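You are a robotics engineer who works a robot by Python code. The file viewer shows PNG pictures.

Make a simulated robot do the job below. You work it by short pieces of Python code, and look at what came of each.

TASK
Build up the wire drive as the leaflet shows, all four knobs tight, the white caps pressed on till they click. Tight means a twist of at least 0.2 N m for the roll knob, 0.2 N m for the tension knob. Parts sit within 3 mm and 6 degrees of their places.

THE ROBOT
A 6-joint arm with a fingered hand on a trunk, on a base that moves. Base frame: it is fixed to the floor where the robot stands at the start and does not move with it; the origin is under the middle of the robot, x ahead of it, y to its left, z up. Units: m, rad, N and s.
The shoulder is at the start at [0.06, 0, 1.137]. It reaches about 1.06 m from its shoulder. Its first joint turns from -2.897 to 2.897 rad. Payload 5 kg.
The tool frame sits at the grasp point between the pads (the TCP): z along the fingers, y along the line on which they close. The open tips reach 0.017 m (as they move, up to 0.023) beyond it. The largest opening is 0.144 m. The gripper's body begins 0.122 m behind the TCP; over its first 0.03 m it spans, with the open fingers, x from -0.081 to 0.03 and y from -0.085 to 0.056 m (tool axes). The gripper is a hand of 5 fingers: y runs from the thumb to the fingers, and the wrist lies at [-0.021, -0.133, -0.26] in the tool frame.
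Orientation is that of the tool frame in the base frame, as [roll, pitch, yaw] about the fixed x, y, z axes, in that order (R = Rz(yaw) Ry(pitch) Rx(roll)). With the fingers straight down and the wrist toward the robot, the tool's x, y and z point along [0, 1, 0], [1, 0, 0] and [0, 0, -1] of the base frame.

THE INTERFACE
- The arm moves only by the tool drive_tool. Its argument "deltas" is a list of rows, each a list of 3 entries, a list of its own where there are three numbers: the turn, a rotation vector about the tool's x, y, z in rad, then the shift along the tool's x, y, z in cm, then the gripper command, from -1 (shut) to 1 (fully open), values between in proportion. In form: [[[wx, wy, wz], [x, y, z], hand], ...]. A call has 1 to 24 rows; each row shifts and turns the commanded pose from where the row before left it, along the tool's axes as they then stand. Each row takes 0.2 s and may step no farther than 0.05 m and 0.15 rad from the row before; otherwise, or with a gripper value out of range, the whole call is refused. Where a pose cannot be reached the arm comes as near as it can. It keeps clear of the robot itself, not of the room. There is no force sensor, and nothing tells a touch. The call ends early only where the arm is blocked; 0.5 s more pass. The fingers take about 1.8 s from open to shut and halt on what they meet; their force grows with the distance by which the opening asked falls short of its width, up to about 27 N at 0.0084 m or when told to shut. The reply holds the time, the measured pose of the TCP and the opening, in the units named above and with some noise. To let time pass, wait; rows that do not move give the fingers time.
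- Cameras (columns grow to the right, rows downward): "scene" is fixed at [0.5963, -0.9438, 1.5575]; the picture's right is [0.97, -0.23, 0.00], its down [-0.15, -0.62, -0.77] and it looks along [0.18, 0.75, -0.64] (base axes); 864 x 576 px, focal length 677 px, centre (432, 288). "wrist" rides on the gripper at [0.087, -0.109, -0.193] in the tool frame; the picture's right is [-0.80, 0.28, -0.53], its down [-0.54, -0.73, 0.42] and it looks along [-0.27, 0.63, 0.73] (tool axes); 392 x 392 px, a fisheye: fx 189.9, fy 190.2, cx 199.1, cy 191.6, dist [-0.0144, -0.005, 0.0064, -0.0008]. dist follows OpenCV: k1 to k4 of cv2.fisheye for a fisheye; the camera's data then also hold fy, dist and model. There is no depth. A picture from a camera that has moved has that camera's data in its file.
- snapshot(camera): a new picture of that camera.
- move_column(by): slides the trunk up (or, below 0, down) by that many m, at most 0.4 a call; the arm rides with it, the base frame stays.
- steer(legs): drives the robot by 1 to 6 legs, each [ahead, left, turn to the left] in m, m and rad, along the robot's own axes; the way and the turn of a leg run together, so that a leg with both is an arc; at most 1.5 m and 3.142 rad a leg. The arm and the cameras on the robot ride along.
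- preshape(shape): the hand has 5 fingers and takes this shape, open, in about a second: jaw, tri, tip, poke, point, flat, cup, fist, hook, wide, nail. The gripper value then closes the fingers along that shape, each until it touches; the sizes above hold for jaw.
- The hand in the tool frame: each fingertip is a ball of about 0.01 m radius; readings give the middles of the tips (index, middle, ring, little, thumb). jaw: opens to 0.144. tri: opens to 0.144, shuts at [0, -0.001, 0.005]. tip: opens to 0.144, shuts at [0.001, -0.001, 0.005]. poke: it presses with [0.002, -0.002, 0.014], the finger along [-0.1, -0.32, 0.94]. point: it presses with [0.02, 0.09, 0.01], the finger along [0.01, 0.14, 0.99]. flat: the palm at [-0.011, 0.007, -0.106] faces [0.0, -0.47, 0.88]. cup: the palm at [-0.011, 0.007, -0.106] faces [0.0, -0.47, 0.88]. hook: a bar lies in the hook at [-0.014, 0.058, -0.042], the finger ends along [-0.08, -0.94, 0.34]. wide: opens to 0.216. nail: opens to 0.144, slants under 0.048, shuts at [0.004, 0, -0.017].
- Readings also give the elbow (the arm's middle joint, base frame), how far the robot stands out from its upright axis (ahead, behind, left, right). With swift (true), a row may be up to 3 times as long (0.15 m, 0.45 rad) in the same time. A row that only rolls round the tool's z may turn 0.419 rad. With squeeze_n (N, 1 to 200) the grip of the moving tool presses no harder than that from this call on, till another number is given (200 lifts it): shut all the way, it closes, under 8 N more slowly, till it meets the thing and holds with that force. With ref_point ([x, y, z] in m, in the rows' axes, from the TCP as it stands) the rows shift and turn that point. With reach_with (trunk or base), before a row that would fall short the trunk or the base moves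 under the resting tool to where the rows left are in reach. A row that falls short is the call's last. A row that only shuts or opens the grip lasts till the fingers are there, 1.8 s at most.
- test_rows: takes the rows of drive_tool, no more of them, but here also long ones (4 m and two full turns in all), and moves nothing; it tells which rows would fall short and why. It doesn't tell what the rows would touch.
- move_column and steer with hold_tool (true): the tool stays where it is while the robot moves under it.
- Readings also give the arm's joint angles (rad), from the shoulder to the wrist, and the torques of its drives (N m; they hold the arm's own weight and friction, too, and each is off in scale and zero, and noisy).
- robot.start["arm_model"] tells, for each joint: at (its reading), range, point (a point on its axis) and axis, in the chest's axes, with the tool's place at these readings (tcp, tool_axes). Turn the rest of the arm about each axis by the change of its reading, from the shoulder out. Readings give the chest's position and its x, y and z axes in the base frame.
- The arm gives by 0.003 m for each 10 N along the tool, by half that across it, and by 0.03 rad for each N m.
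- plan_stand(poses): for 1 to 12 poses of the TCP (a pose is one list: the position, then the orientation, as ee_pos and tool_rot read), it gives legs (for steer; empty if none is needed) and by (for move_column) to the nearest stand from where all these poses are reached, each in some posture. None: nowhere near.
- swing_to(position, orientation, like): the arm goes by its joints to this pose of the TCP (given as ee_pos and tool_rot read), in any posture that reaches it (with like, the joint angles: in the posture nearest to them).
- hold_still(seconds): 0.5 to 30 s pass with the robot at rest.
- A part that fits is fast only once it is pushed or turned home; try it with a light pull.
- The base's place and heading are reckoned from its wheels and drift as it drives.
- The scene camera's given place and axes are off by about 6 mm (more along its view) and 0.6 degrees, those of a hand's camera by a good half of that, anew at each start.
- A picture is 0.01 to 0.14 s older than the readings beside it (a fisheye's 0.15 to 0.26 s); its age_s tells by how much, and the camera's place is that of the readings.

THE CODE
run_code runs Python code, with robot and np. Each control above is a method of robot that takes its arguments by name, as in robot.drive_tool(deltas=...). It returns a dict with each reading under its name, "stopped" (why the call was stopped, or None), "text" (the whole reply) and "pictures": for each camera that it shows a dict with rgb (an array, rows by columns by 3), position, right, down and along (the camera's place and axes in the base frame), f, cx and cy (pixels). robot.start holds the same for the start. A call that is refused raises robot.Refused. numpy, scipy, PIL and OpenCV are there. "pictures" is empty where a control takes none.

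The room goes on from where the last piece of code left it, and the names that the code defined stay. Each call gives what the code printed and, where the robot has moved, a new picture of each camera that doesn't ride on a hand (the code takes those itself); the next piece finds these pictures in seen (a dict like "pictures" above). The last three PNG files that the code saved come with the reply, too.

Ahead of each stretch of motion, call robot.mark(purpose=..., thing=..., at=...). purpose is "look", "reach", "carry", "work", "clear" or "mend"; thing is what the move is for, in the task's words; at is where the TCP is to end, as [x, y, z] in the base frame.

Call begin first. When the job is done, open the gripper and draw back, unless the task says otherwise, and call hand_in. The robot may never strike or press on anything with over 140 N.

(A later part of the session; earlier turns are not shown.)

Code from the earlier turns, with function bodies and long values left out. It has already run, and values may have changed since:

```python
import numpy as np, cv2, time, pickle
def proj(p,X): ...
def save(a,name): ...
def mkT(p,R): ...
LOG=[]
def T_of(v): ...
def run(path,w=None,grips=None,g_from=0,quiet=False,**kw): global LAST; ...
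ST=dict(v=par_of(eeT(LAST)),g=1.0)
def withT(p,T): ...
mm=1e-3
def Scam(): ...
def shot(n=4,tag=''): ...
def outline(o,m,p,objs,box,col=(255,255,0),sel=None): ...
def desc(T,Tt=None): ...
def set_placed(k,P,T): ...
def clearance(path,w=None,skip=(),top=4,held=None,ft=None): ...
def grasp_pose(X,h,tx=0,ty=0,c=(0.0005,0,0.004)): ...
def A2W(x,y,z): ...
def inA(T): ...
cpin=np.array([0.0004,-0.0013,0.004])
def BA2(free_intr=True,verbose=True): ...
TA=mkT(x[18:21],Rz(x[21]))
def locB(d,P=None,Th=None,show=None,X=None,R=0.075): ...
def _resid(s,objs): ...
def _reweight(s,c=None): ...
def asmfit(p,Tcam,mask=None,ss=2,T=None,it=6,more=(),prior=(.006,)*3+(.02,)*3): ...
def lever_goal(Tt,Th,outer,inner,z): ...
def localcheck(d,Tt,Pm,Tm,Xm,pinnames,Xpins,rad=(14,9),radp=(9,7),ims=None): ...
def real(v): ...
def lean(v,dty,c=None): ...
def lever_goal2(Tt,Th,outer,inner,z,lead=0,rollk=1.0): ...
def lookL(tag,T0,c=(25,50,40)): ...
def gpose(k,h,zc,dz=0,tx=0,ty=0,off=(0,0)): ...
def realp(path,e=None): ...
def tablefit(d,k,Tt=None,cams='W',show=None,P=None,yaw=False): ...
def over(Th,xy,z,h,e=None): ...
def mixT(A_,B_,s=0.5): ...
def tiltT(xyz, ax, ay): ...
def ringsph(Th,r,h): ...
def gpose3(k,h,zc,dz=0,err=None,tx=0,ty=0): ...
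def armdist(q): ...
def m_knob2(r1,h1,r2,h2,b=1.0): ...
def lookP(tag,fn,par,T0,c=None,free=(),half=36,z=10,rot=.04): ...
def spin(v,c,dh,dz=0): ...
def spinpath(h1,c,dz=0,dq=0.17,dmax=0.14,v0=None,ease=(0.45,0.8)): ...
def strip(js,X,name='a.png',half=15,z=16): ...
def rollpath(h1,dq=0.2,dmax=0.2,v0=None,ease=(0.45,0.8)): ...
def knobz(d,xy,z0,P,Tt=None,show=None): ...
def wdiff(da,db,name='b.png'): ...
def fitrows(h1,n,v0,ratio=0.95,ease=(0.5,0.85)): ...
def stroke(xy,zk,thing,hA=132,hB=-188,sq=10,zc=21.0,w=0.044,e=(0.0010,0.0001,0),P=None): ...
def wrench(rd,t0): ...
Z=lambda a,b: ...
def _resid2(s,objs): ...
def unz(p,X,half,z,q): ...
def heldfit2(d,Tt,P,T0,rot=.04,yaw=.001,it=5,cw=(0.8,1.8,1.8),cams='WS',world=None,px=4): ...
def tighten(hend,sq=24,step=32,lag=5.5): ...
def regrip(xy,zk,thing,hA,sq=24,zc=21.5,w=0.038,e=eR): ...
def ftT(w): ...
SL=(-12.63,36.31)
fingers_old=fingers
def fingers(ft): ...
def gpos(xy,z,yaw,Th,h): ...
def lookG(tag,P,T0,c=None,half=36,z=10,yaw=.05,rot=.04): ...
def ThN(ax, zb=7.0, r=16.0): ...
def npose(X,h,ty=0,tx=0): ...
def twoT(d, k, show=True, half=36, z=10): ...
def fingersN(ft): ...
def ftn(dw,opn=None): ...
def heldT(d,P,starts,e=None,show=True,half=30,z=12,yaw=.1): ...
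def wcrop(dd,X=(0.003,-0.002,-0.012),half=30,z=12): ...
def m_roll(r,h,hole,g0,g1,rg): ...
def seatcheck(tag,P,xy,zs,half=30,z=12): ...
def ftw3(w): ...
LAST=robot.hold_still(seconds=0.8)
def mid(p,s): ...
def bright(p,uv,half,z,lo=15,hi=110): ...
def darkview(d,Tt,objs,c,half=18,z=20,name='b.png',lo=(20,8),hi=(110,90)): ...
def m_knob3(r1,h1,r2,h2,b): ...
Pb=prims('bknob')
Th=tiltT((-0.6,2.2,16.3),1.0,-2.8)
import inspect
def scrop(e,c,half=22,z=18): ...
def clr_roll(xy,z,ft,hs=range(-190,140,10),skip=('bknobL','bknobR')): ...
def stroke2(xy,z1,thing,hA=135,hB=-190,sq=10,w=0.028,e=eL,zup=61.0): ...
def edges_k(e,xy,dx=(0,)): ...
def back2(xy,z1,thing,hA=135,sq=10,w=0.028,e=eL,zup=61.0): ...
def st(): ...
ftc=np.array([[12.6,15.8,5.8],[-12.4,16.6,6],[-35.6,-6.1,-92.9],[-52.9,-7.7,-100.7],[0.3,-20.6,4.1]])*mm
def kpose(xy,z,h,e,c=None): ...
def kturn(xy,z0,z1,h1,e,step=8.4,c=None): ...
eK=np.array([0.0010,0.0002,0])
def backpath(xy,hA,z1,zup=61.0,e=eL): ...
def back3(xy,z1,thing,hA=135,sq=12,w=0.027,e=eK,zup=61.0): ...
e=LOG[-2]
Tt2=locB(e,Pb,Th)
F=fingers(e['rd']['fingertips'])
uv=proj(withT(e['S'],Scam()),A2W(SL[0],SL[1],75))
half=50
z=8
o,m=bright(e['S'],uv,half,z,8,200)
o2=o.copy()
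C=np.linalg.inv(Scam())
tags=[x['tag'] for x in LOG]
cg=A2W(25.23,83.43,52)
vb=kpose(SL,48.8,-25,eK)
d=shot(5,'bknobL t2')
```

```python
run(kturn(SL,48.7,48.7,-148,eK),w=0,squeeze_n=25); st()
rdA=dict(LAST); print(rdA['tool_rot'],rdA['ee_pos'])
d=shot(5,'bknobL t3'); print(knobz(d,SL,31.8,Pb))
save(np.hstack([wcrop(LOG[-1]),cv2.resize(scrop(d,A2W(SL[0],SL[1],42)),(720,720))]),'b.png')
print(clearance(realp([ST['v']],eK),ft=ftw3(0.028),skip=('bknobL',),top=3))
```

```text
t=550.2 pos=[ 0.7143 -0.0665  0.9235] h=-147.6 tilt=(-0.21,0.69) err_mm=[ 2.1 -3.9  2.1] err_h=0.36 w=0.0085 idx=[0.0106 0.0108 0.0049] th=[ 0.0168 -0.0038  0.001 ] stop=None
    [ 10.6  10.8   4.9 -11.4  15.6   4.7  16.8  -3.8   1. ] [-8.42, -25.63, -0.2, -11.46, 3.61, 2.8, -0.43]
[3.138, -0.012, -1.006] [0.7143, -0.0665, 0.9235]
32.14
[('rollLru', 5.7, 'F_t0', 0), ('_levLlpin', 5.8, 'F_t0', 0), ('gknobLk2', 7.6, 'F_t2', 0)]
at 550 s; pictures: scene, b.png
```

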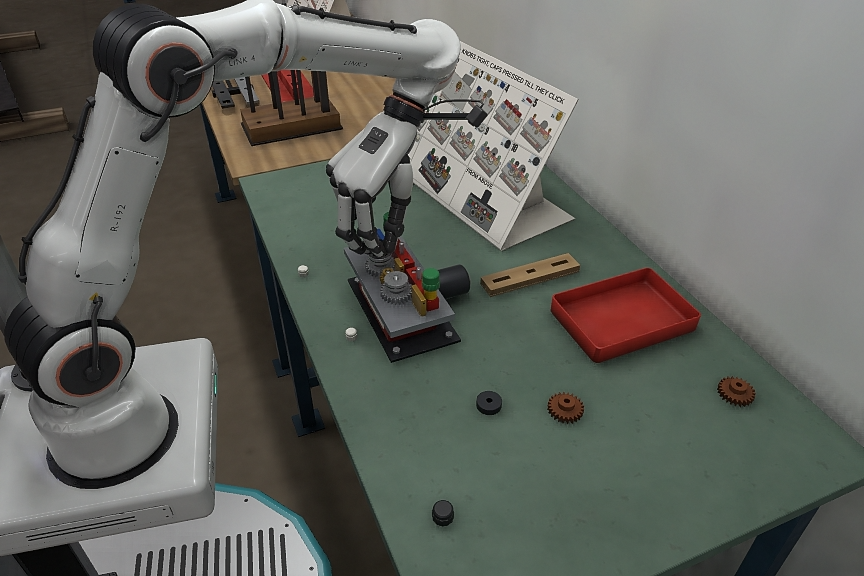

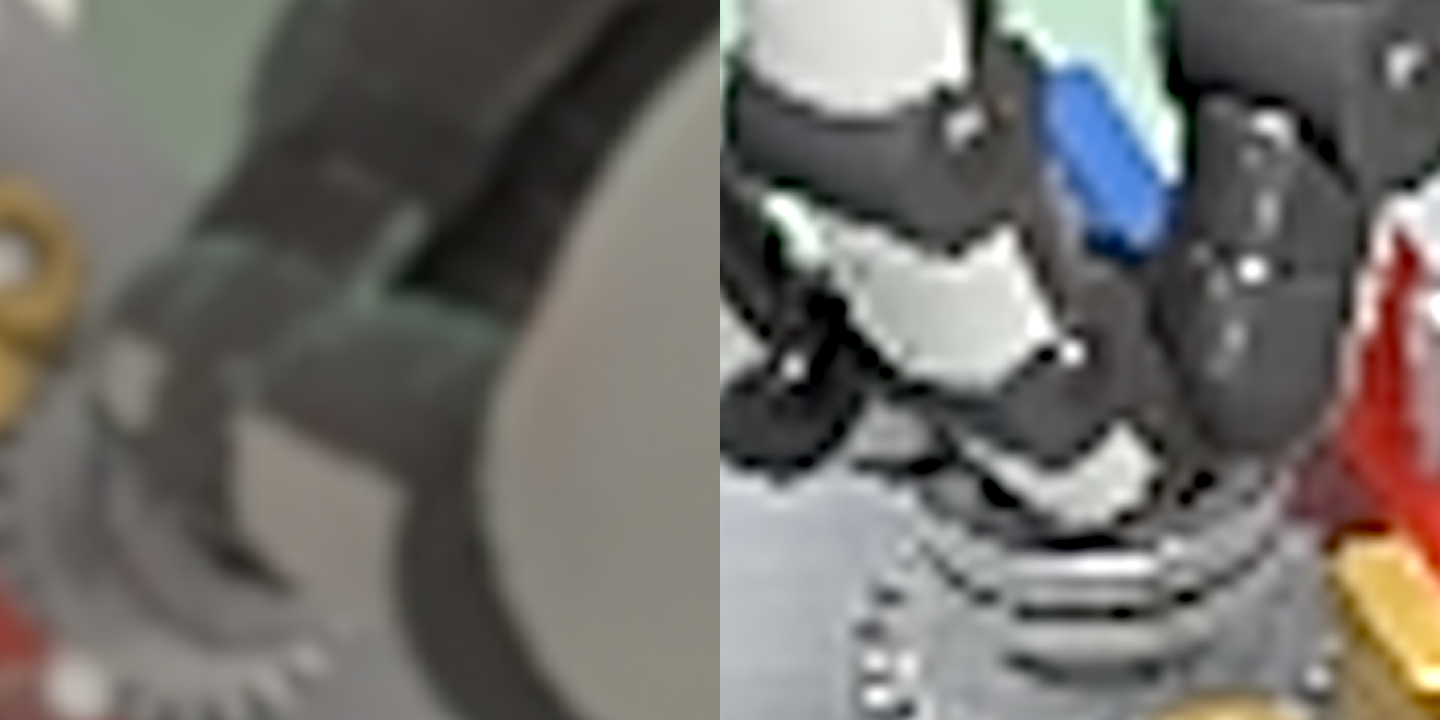

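```python
robot.mark(purpose='mend',thing='left roll knob',at=ST['v'][:3].tolist())
run([ST['v'].copy()],w=0.027,squeeze_n=20); st()
print(np.round(wrench(rdA,LAST['joint torques']),2), LAST['tool_rot'])
d=shot(9,'bknobL open148'); print(knobz(d,SL,31.8,Pb))
save(np.hstack([wcrop(LOG[-1]),cv2.resize(scrop(d,A2W(SL[0],SL[1],42)),(720,720))]),'b.png')
```

```text
t=551.4 pos=[ 0.7136 -0.0608  0.9217] h=-147.9 tilt=(-0.15,0.00) err_mm=[1.4 1.8 0.3] err_h=0.07 w=0.0278 idx=[0.0123 0.0238 0.0048] th=[-0.0006 -0.0261  0.0047] stop=None
    [ 12.3  23.8   4.8 -12.1  24.1   5.3  -0.6 -26.1   4.7] [-1.91, -27.18, -0.2, -9.99, -0.36, 1.19, 0.24]
[13.64  9.33 -2.06  0.99 -0.09 -0.18] [3.139, 0.0, -1.011]
31.91
at 551 s; pictures: scene, b.png
```

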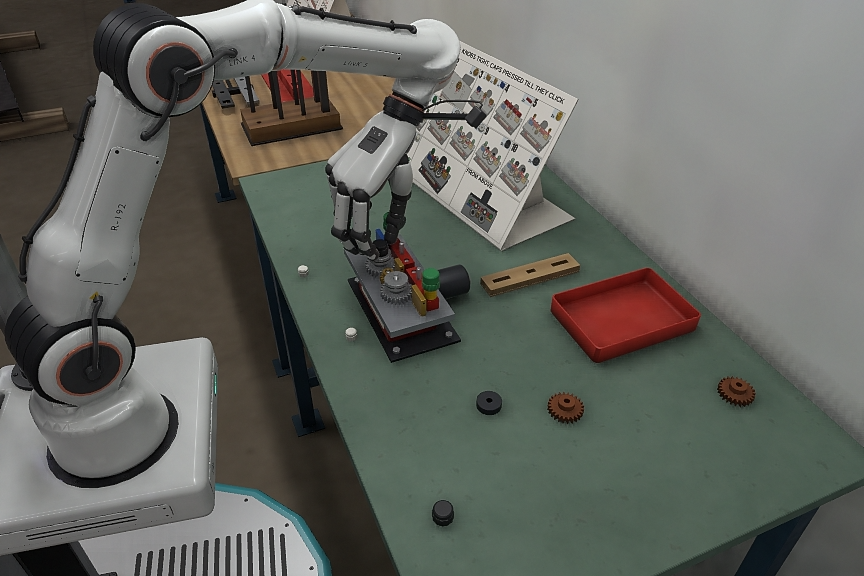

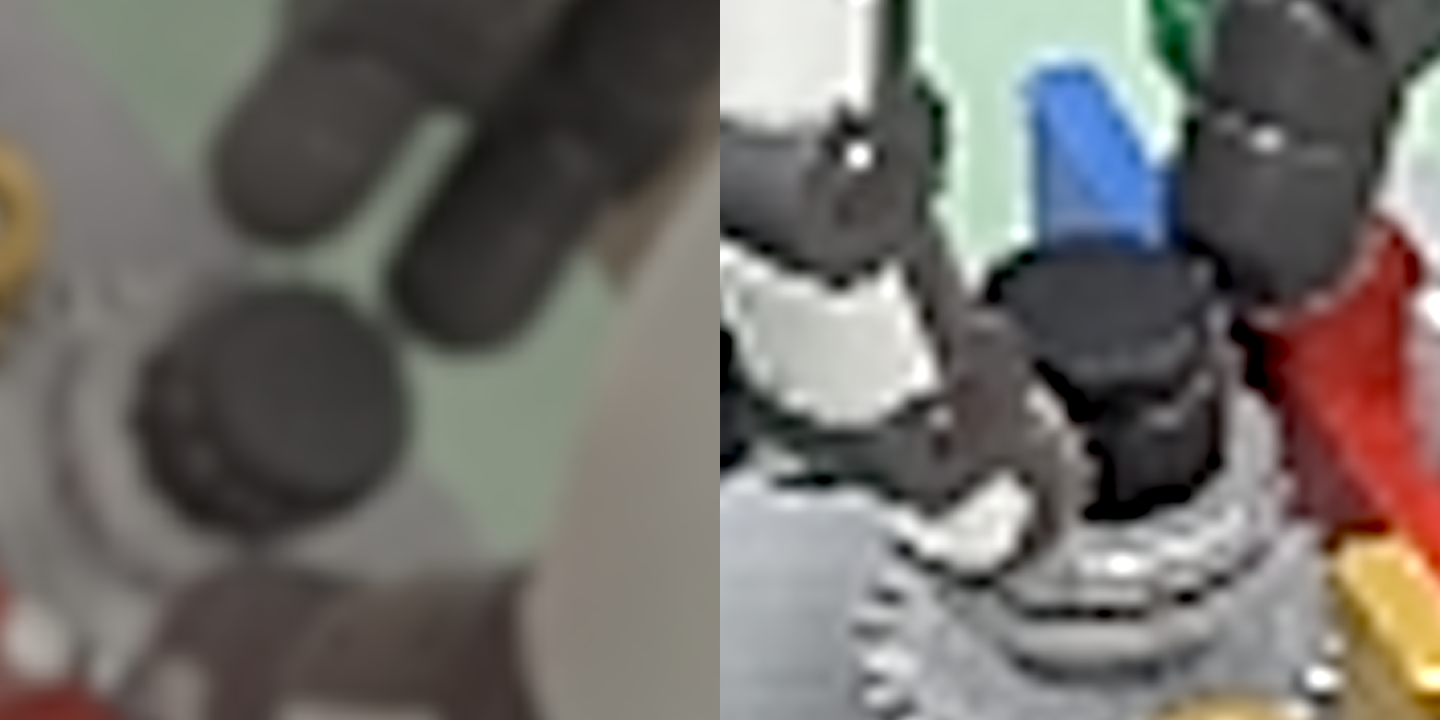

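```python
TK=TA@mkT([SL[0]*mm,SL[1]*mm,0.0318],np.eye(3))
for e in LOG[-6:]:
    Tt=locB(e,Pb,np.linalg.inv(T_of(e['cmd']))@TK); 
    print('==',e['tag'],'knob in tool',np.round((np.linalg.inv(Tt)@TK)[:3,3]*1000,1),'cmd',np.round((np.linalg.inv(T_of(e['cmd']))@TK)[:3,3]*1000,1), e['rd']['joint torques'])
Th2,dz_,er,vs=heldfit2(d,Tt,Pb,np.linalg.inv(Tt)@TK,yaw=.001,rot=.001); print(desc(Th2),inA(Tt@Th2))
darkview(d,Tt,[(Pb,TK)],A2W(SL[0],SL[1],42),half=22,z=18)
```

```text
vs cmd (mm,mrad): vis [ 2.7  1.2  0.8 22.  -2.9  0. ] ee [ 2.7  0.9  0.2  2.3 -5.6  6. ] cam [ 2.6  1.2  0.3  2.8 -7.5  4. ]
inner shift [0.09 0.09] tool moves by [-0.06 -0.11 -0.03] n 3939
== bknobL stroke6b knob in tool [ 2.1  1.7 18. ] cmd [ 0.6 -0.7 17.2] [-2.79, -27.1, -0.35, -9.74, 1.12, 2.48, 0.29]
vs cmd (mm,mrad): vis [ 1.7  6.1  7.2 13.2 -2.3 -0.8] ee [ 4.2  6.2  7.2  6.5 -0.6 18. ] cam [ 2.3  6.5  6.2  7.7 -2.3 16.4]
inner shift [ 0.06 -0.24] tool moves by [-0.23  0.04 -0.09] n 2528
== bknobL stroke7a knob in tool [-4.6  2.3 23.9] cmd [ 1.6  1.1 16.7] [1.62, -10.4, -0.23, -4.79, -1.84, 2.77, -0.52]
vs cmd (mm,mrad): vis [ 1.7  1.7  1.1 13.   4.4 -1. ] ee [ 1.9  2.6  1.1  4.7 -3.6  7. ] cam [ 1.1  2.6  1.1  6.8 -6.   7.7]
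inner shift [-0.1   0.04] tool moves by [-0.05 -0.07  0.06] n 3676
== bknobL t1 knob in tool [ 0.2  1.7 18.1] cmd [ 2.   0.2 16.9] [-1.17, -20.83, -0.32, -9.14, -1.81, 1.28, 0.35]
vs cmd (mm,mrad): vis [ 2.4  3.3  1.8 12.8  2.4  0.5] ee [ 2.3  2.4  1.3 17.7 -7.6  6. ] cam [ 2.7  3.7  1.3 15.8 -8.   4.5]
inner shift [-0.02  0.05] tool moves by [-0.01 -0.04  0.02] n 3808
== bknobL t2 knob in tool [ 0.5  3.7 18.7] cmd [ 1.9 -0.2 16.9] [-1.24, -23.54, -0.14, -8.63, -1.0, 1.96, 0.42]
vs cmd (mm,mrad): vis [ 1.9 -5.4  1.8  7.9 -0.7  1.2] ee [ 2.1 -3.9  2.1  6.3 -3.6 12. ] cam [ 3.  -4.2  2.5  6.3 -7.8 10.6]
inner shift [-0.    0.03] tool moves by [-0.01 -0.02  0.01] n 4874
== bknobL t3 knob in tool [-4.2 -2.  18.7] cmd [ 1.4 -0.7 16.9] [-8.42, -25.63, -0.2, -11.46, 3.61, 2.8, -0.43]
vs cmd (mm,mrad): vis [-0.1  1.1  0.1  5.6 -1.5 -0.4] ee [ 1.4  1.8  0.3  1.3 -2.6  0. ] cam [ 1.8  1.8  0.8  3.1 -2.  -1. ]
inner shift [0.01 0.09] tool moves by [-0.04 -0.08  0.02] n 4679
== bknobL open148 knob in tool [ 2.4 -0.3 17. ] cmd [ 1.4 -0.7 16.9] [-1.91, -27.18, -0.2, -9.99, -0.36, 1.19, 0.24]
tool xyz [ 2.35 -0.56 16.8 ] tilt(axis in tool x,y) [-0.   0.1] yaw 157.7 asm xyz [-12.36  36.43  32.04] tilt [0.   0.01] yaw 0.00
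at 551 s; pictures: b.png
```

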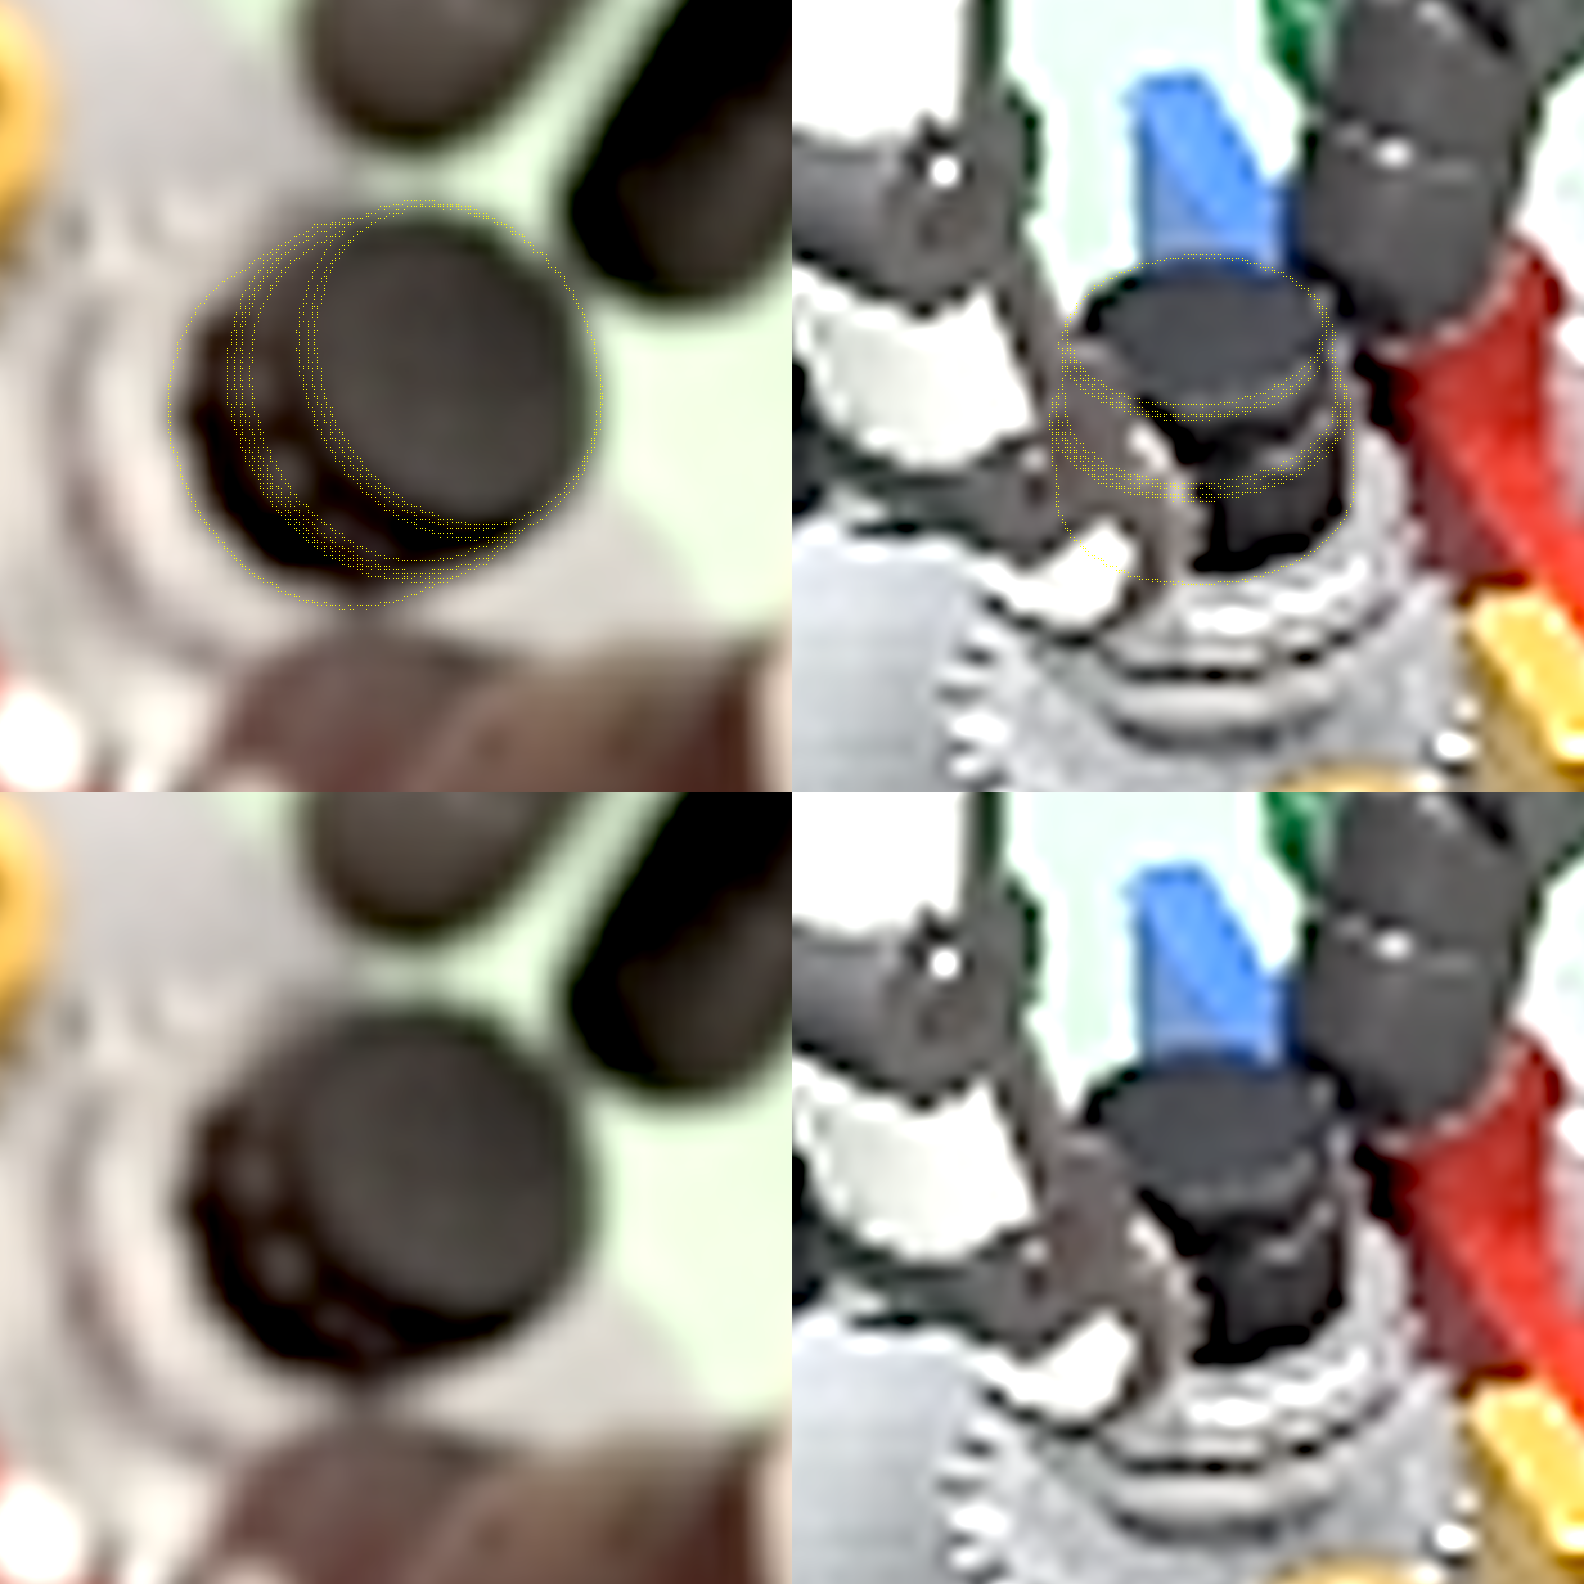

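```python
d148=d; t148=LAST['joint torques']
robot.mark(purpose='work',thing='left roll knob',at=ST['v'][:3].tolist())
run([ST['v'].copy()]*3+kturn(SL,48.7,48.3,-176,eK,step=6.5),w=0,squeeze_n=21); st()
rdA=dict(LAST); print(rdA['tool_rot'],rdA['ee_pos'])
d=shot(5,'bknobL t4'); print(knobz(d,SL,31.8,Pb))
save(np.hstack([wcrop(LOG[-1]),cv2.resize(scrop(d,A2W(SL[0],SL[1],42)),(720,720))]),'b.png')
```

```text
t=554.0 pos=[ 0.7147 -0.0639  0.9223] h=-175.4 tilt=(-0.03,0.11) err_mm=[ 2.  -1.3  1.3] err_h=0.63 w=0.0146 idx=[0.0127 0.0145 0.0046] th=[-0.0057 -0.0194  0.0031] stop=None
    [ 12.7  14.5   4.6 -13.   15.8   5.4  -5.7 -19.4   3.1] [-3.8, -27.09, -0.26, -10.49, 1.52, 2.45, 0.31]
[3.141, -0.002, -1.49] [0.7147, -0.0639, 0.9223]
31.78
at 554 s; pictures: scene, b.png
```

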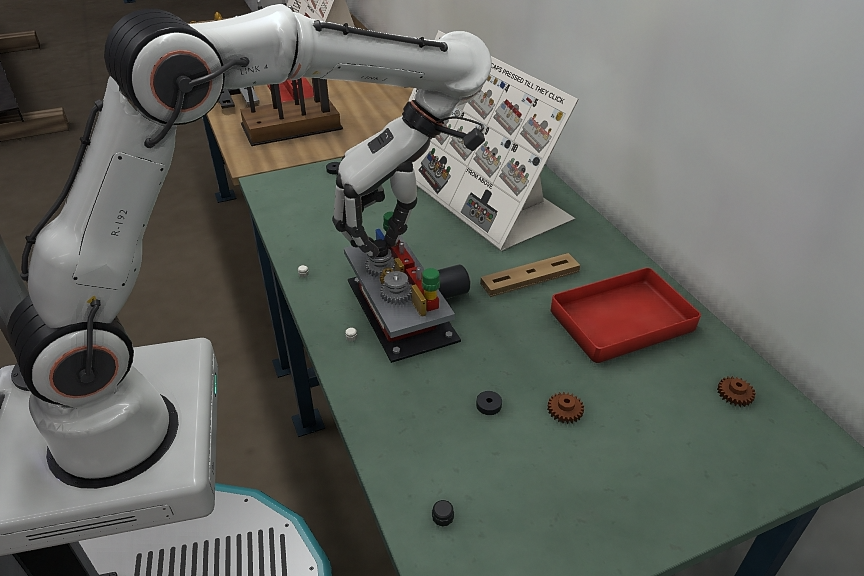

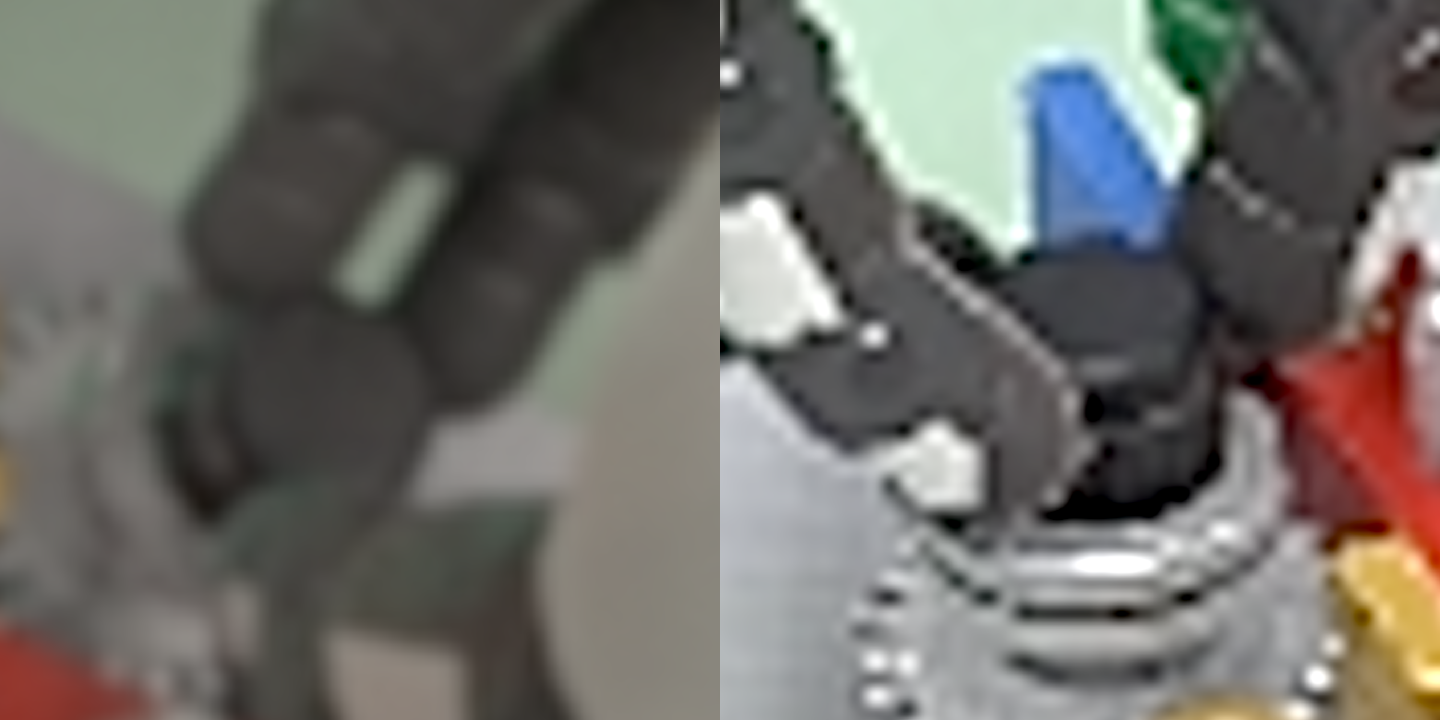

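```python
run(kturn(SL,48.3,48.3,-189,eK,step=5.5),w=0,squeeze_n=23); st()
rdA=dict(LAST); print(rdA['tool_rot'],rdA['ee_pos'])
dA=shot(5,'bknobL t5')
robot.mark(purpose='clear',thing='left roll knob',at=ST['v'][:3].tolist())
run([ST['v'].copy()],w=0.027); st(); print(LAST['tool_rot'])
print(np.round(wrench(rdA,LAST['joint torques']),2))
d=shot(9,'bknobL open189'); print(knobz(d,SL,31.8,Pb))
save(np.hstack([scrop(e,A2W(SL[0],SL[1],42),half=14,z=18) for e in (d148,dA,d)]),'b.png')
save(np.hstack([wcrop(d148),wcrop(d)]),'c.png')
```

```text
t=555.2 pos=[ 0.7146 -0.0607  0.9211] h=-188.5 tilt=(-0.38,0.17) err_mm=[1.7 2.  0.1] err_h=0.45 w=0.0130 idx=[0.0129 0.0159 0.0048] th=[-0.0062 -0.0195  0.0041] stop=None
    [ 12.9  15.9   4.8 -11.8  13.9   5.2  -6.2 -19.5   4.1] [-1.72, -25.73, -0.28, -8.79, 0.77, 2.17, 0.65]
[3.135, -0.003, -1.72] [0.7146, -0.0607, 0.9211]
t=556.7 pos=[ 0.7148 -0.0617  0.9207] h=-189.1 tilt=(-0.21,0.06) err_mm=[ 1.9  1.  -0.3] err_h=-0.06 w=0.0296 idx=[0.0128 0.0235 0.0061] th=[ 0.0011 -0.0256  0.0037] stop=None
    [ 12.8  23.5   6.1 -12.9  24.2   5.6   1.1 -25.6   3.7] [-2.38, -26.47, -0.31, -10.56, 0.79, 2.08, 0.25]
[3.138, -0.001, -1.729]
[-2.99 -4.59 -3.44 -0.94  0.62 -0.74]
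32.04
at 557 s; pictures: scene, b.png, c.png
```

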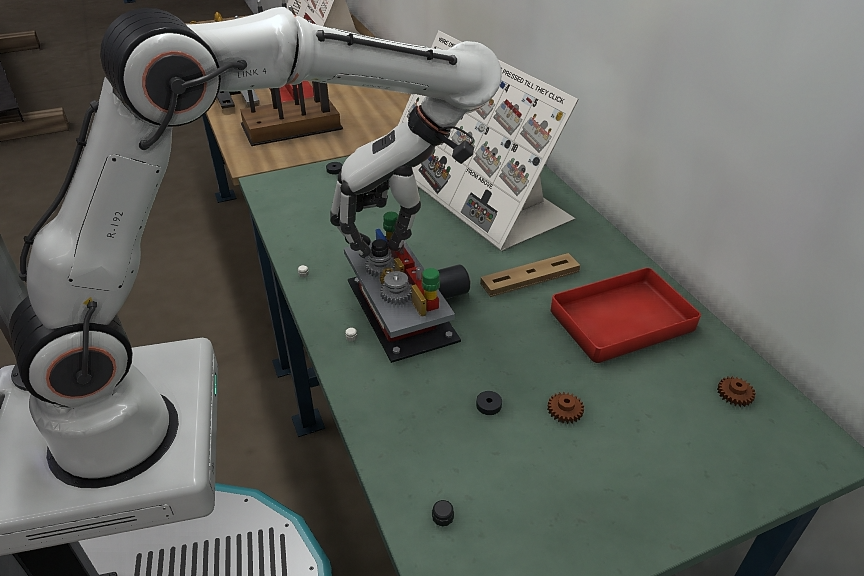

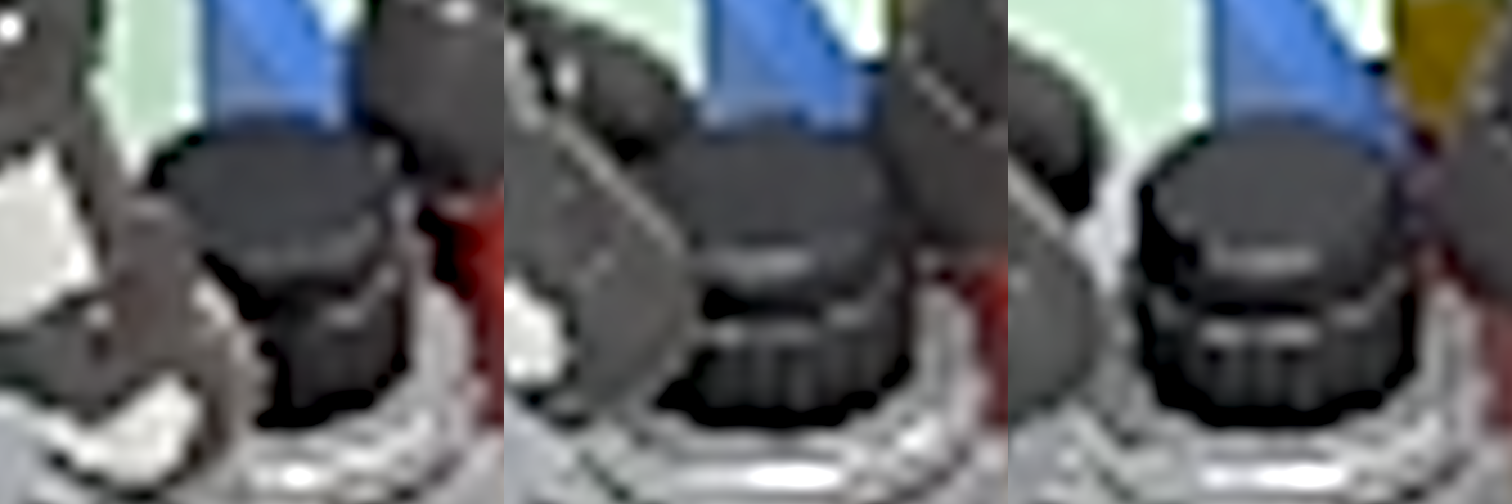

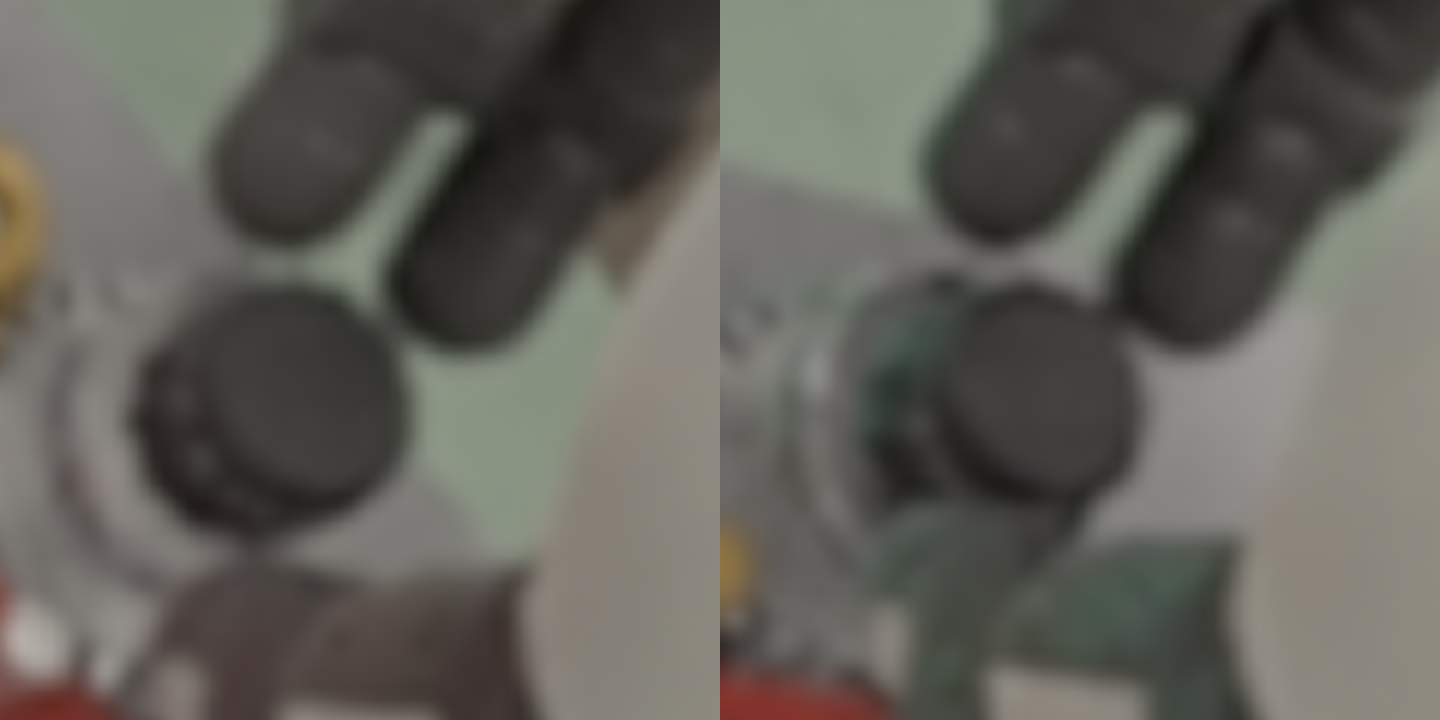

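```python
set_placed('bknobL',Pb,mkT([SL[0]*mm,SL[1]*mm,0.032],np.eye(3)))
tags=[x['tag'] for x in LOG]
def gcrop(e,c,half=11,z=18,lo=10,hi=110):
    uv=proj(withT(e['S'],Scam()),c); o,m=bright(e['S'],uv,half,z,lo,hi); return o
L=['bknobL stroke1','bknobL stroke2','bknobL stroke3','bknobL stroke4','bknobL stroke5','bknobL stroke6b','bknobL t5','bknobL open189']
ims=[gcrop(LOG[tags.index(t)],A2W(25.23,83.43,48)) for t in L]
save(np.vstack([np.hstack(ims[:4]),np.hstack(ims[4:])]),'b.png')
print(tags[-60:])
```

```text
['gearA meshed', 'gearA released', 'over gearB', 'around gearB', 'gearB gripped', 'gearB lifted', 'gearB over shaft', 'over gearB 2', 'around gearB 2', 'gearB gripped 2', 'gearB lifted 2', 'gearB lifted 3', 'gearB held', 'gearB over shaft 2', 'gearB at shaft', 'gearB on thread', 'gearB past shoulder', 'gearB released', 'over rollA', 'around rollA', 'rollA gripped', 'rollA lifted', 'rollA over shaft', 'rollA at shaft', 'rollA on thread', 'rollA past shoulder', 'rollA released', 'over rollB', 'around rollB', 'rollB gripped', 'rollB lifted', 'rollB over shaft', 'rollB at shaft', 'rollB on thread', 'rollB past shoulder', 'rollB released', 'over bknobL', 'around bknobL', 'bknobL gripped', 'bknobL lifted', 'bknobL over shaft', 'bknobL over shaft b', 'bknobL at shaft', 'bknobL on shaft', 'k9a', 'bknobL stroke1', 'bknobL stroke2', 'bknobL stroke3', 'bknobL stroke4', 'bknobL stroke5', 'bknobL stroke6a', 'bknobL stroke6b', 'bknobL stroke7a', 'bknobL t1', 'bknobL t2', 'bknobL t3', 'bknobL open148', 'bknobL t4', 'bknobL t5', 'bknobL open189']
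at 557 s; pictures: b.png
```

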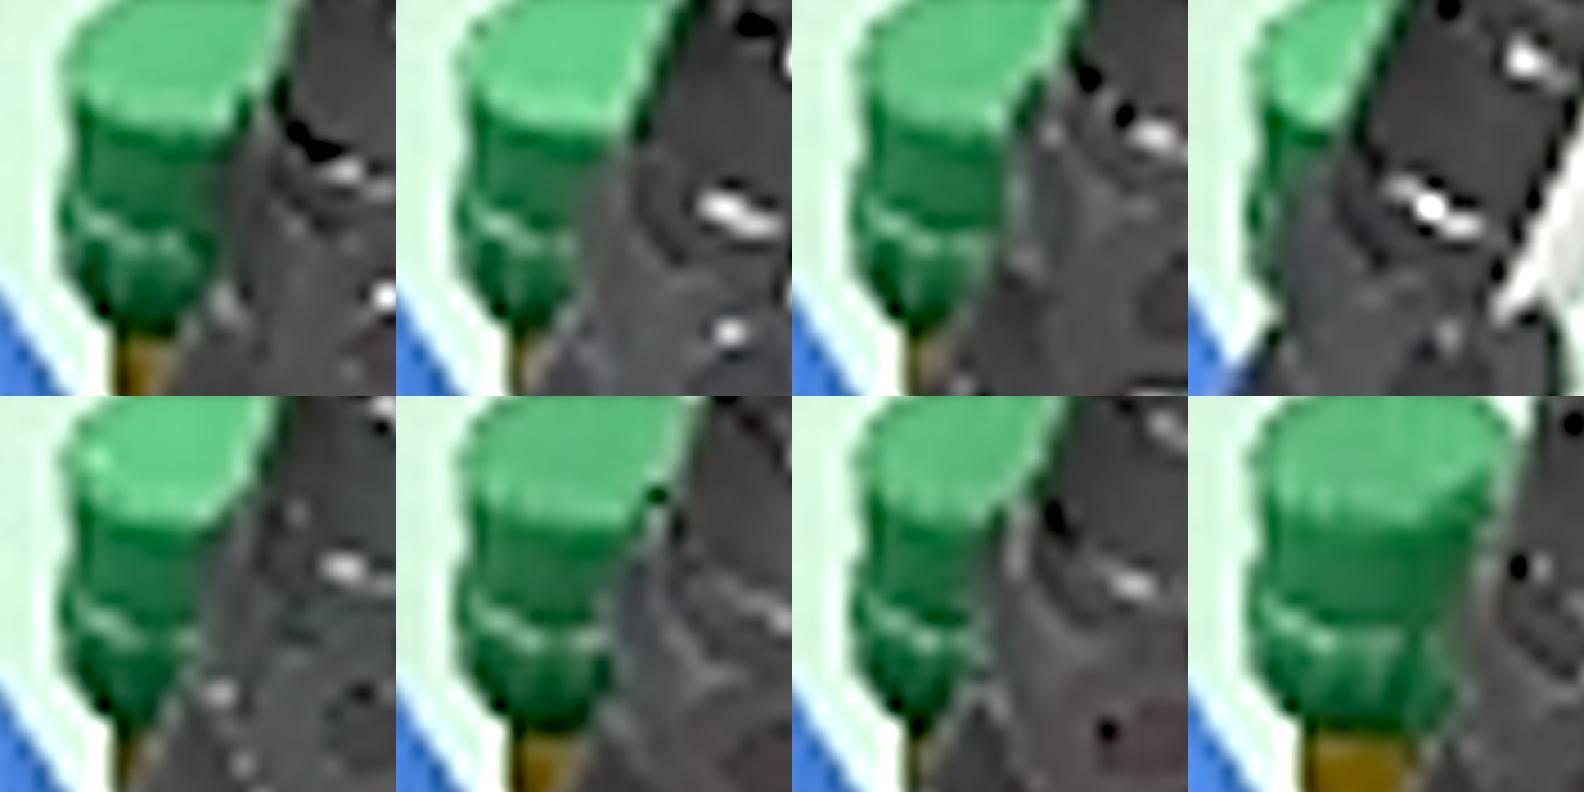

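```python
outs=[]
for t in ('bknobL stroke6a','k9a','bknobL open148','bknobL open189'):
    e=LOG[tags.index(t)]; T_=mkT(np.array(e['rd']['ee_pos']),T_of(e['cmd'])[:3,:3])
    import io,contextlib
    with contextlib.redirect_stdout(io.StringIO()): T_=locB(e,Pb,np.linalg.inv(T_of(e['cmd']))@TK)
    e['Tt']=T_
    F=[q for q in fingers(e['rd']['fingertips']) if q[1][:3] in('F_m','F_i')]
    uv=proj(withT(e['S'],Scam()),A2W(SL[0],SL[1],75)); half=44; z=9
    o,m=bright(e['S'],uv,half,z,8,200); C=np.linalg.inv(Scam())
    outline(o,m,e['S'],[(F,C@T_)],(*(uv-half-1),*(uv+half+1))); outs.append(o); print(t,uv,m)
save(np.vstack([np.hstack(outs[:2]),np.hstack(outs[2:])]),'b.png')
```

```text
bknobL stroke6a [378.221  230.1748] <function bright.<locals>.<lambda> at 0x7fcb9e80ab60>
k9a [378.221  230.1748] <function bright.<locals>.<lambda> at 0x7fcb9e80b600>
bknobL open148 [378.221  230.1748] <function bright.<locals>.<lambda> at 0x7fcb9e808a40>
bknobL open189 [378.221  230.1748] <function bright.<locals>.<lambda> at 0x7fcb9e80bc40>
at 557 s; pictures: b.png
```

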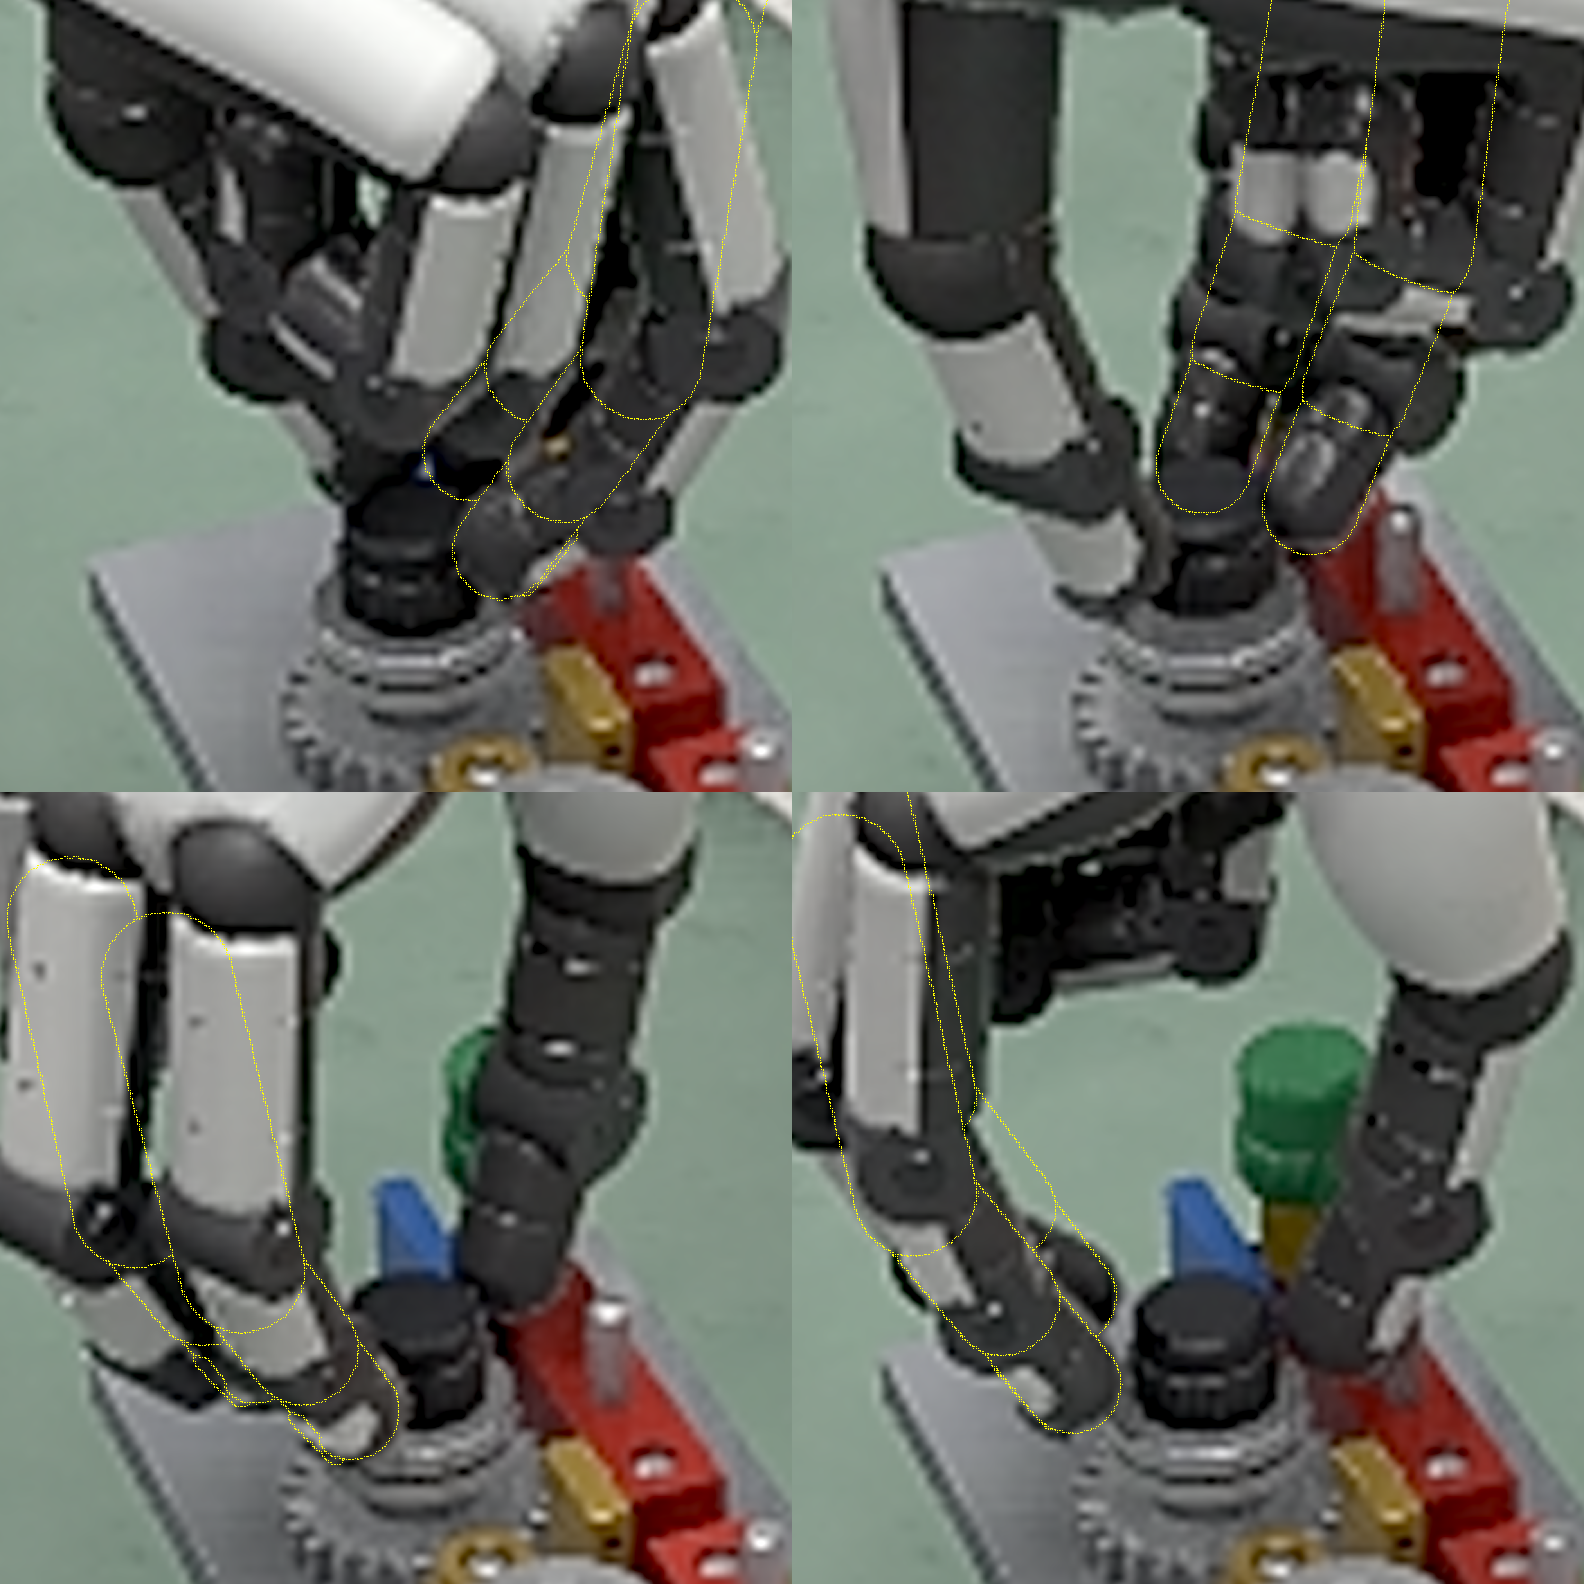

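```python
def ray_tool(e,px,py,xpl,half=44,z=9):
    uv0=np.round(proj(withT(e['S'],Scam()),A2W(SL[0],SL[1],75))); u=uv0[0]-half+(px+0.5)/z-0.5; v=uv0[1]-half+(py+0.5)/z-0.5
    S=withT(e['S'],Scam()); from scipy.optimize import least_squares
    r=least_squares(lambda p: proj(S,(e['Tt']@np.array([xpl*mm,p[0]*mm,p[1]*mm,1]))[:3])-[u,v],[30,-10]); return np.round(r.x,1)
e1=LOG[tags.index('bknobL stroke6a')]; e2=LOG[tags.index('k9a')]; e4=LOG[tags.index('bknobL open189')]
print('mid DIP',ray_tool(e1,632,517,-21),ray_tool(e2,623,398,-21)); print('mid PIP',ray_tool(e1,735,357,-22),ray_tool(e2,728,295,-22))
print('tips',np.array(e1['rd']['fingertips'])[1]*1000,np.array(e2['rd']['fingertips'])[1]*1000)
print('idx DIP',ray_tool(e4,982-792,1325-792,21),'PIP',ray_tool(e4,910-792,1172-792,22),np.array(e4['rd']['fingertips'])[0]*1000)
```

```text
mid DIP [43.6 -9.9] [ 34.8 -16. ]
mid PIP [ 62.3 -45.2] [ 61.1 -25.9]
tips [-11.6  19.    7.4] [-11.9  17.8   4.5]
idx DIP [ 37.5 -14.6] PIP [ 47.4 -47.8] [12.8 23.5  6.1]
at 557 s; pictures: none, as the robot has not moved
```

```python
_fo=fingers_old
def fingers_old(ft):
    ft=np.array(ft); F=_fo(ft); F=[q for q in F if q[1] not in('F_m0','F_m1','F_m2')]
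    if ft[1][2]>-0.03:
        t=ft[1]; a=t+np.array([0,0,-0.0015]); b=t+np.array([0,0.023,-0.018]); c=t+np.array([0,0.042,-0.050]); dd=np.array([-0.012,0.055,-0.105]); k=F[0][0]
        F+=[(k,'F_m0',a,b,0.009),(k,'F_mk',b-[0.003,0,0],b+[0.003,0,0],0.0105),(k,'F_m1',b,c,0.0095),(k,'F_m2',c,dd,0.011)]
    t=ft[0]; b=t+np.array([0.001,0.0145,-0.0205]); F.append((F[0][0],'F_ik',b-[0.003,0,0],b+[0.003,0,0],0.0105))
    return F
print(clr_roll(SL,49,ftc,hs=range(-190,140,5)))
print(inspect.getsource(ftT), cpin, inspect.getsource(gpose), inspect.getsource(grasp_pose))
for e in LOG:
    if e['rd'].get('shape')=='tip' and ('grip' in e['tag'] or 'around' in e['tag']): print(e['tag'],e['rd']['width'],np.round(np.array(e['rd']['fingertips'])[[0,1,4]].ravel()*1000,0))
```

```text
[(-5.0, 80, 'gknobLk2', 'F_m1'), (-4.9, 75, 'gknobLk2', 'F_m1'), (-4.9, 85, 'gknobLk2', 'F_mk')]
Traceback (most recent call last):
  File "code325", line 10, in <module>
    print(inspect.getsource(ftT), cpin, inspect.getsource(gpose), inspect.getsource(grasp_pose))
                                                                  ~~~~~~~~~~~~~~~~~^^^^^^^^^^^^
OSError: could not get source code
at 557 s; pictures: none, as the robot has not moved
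```

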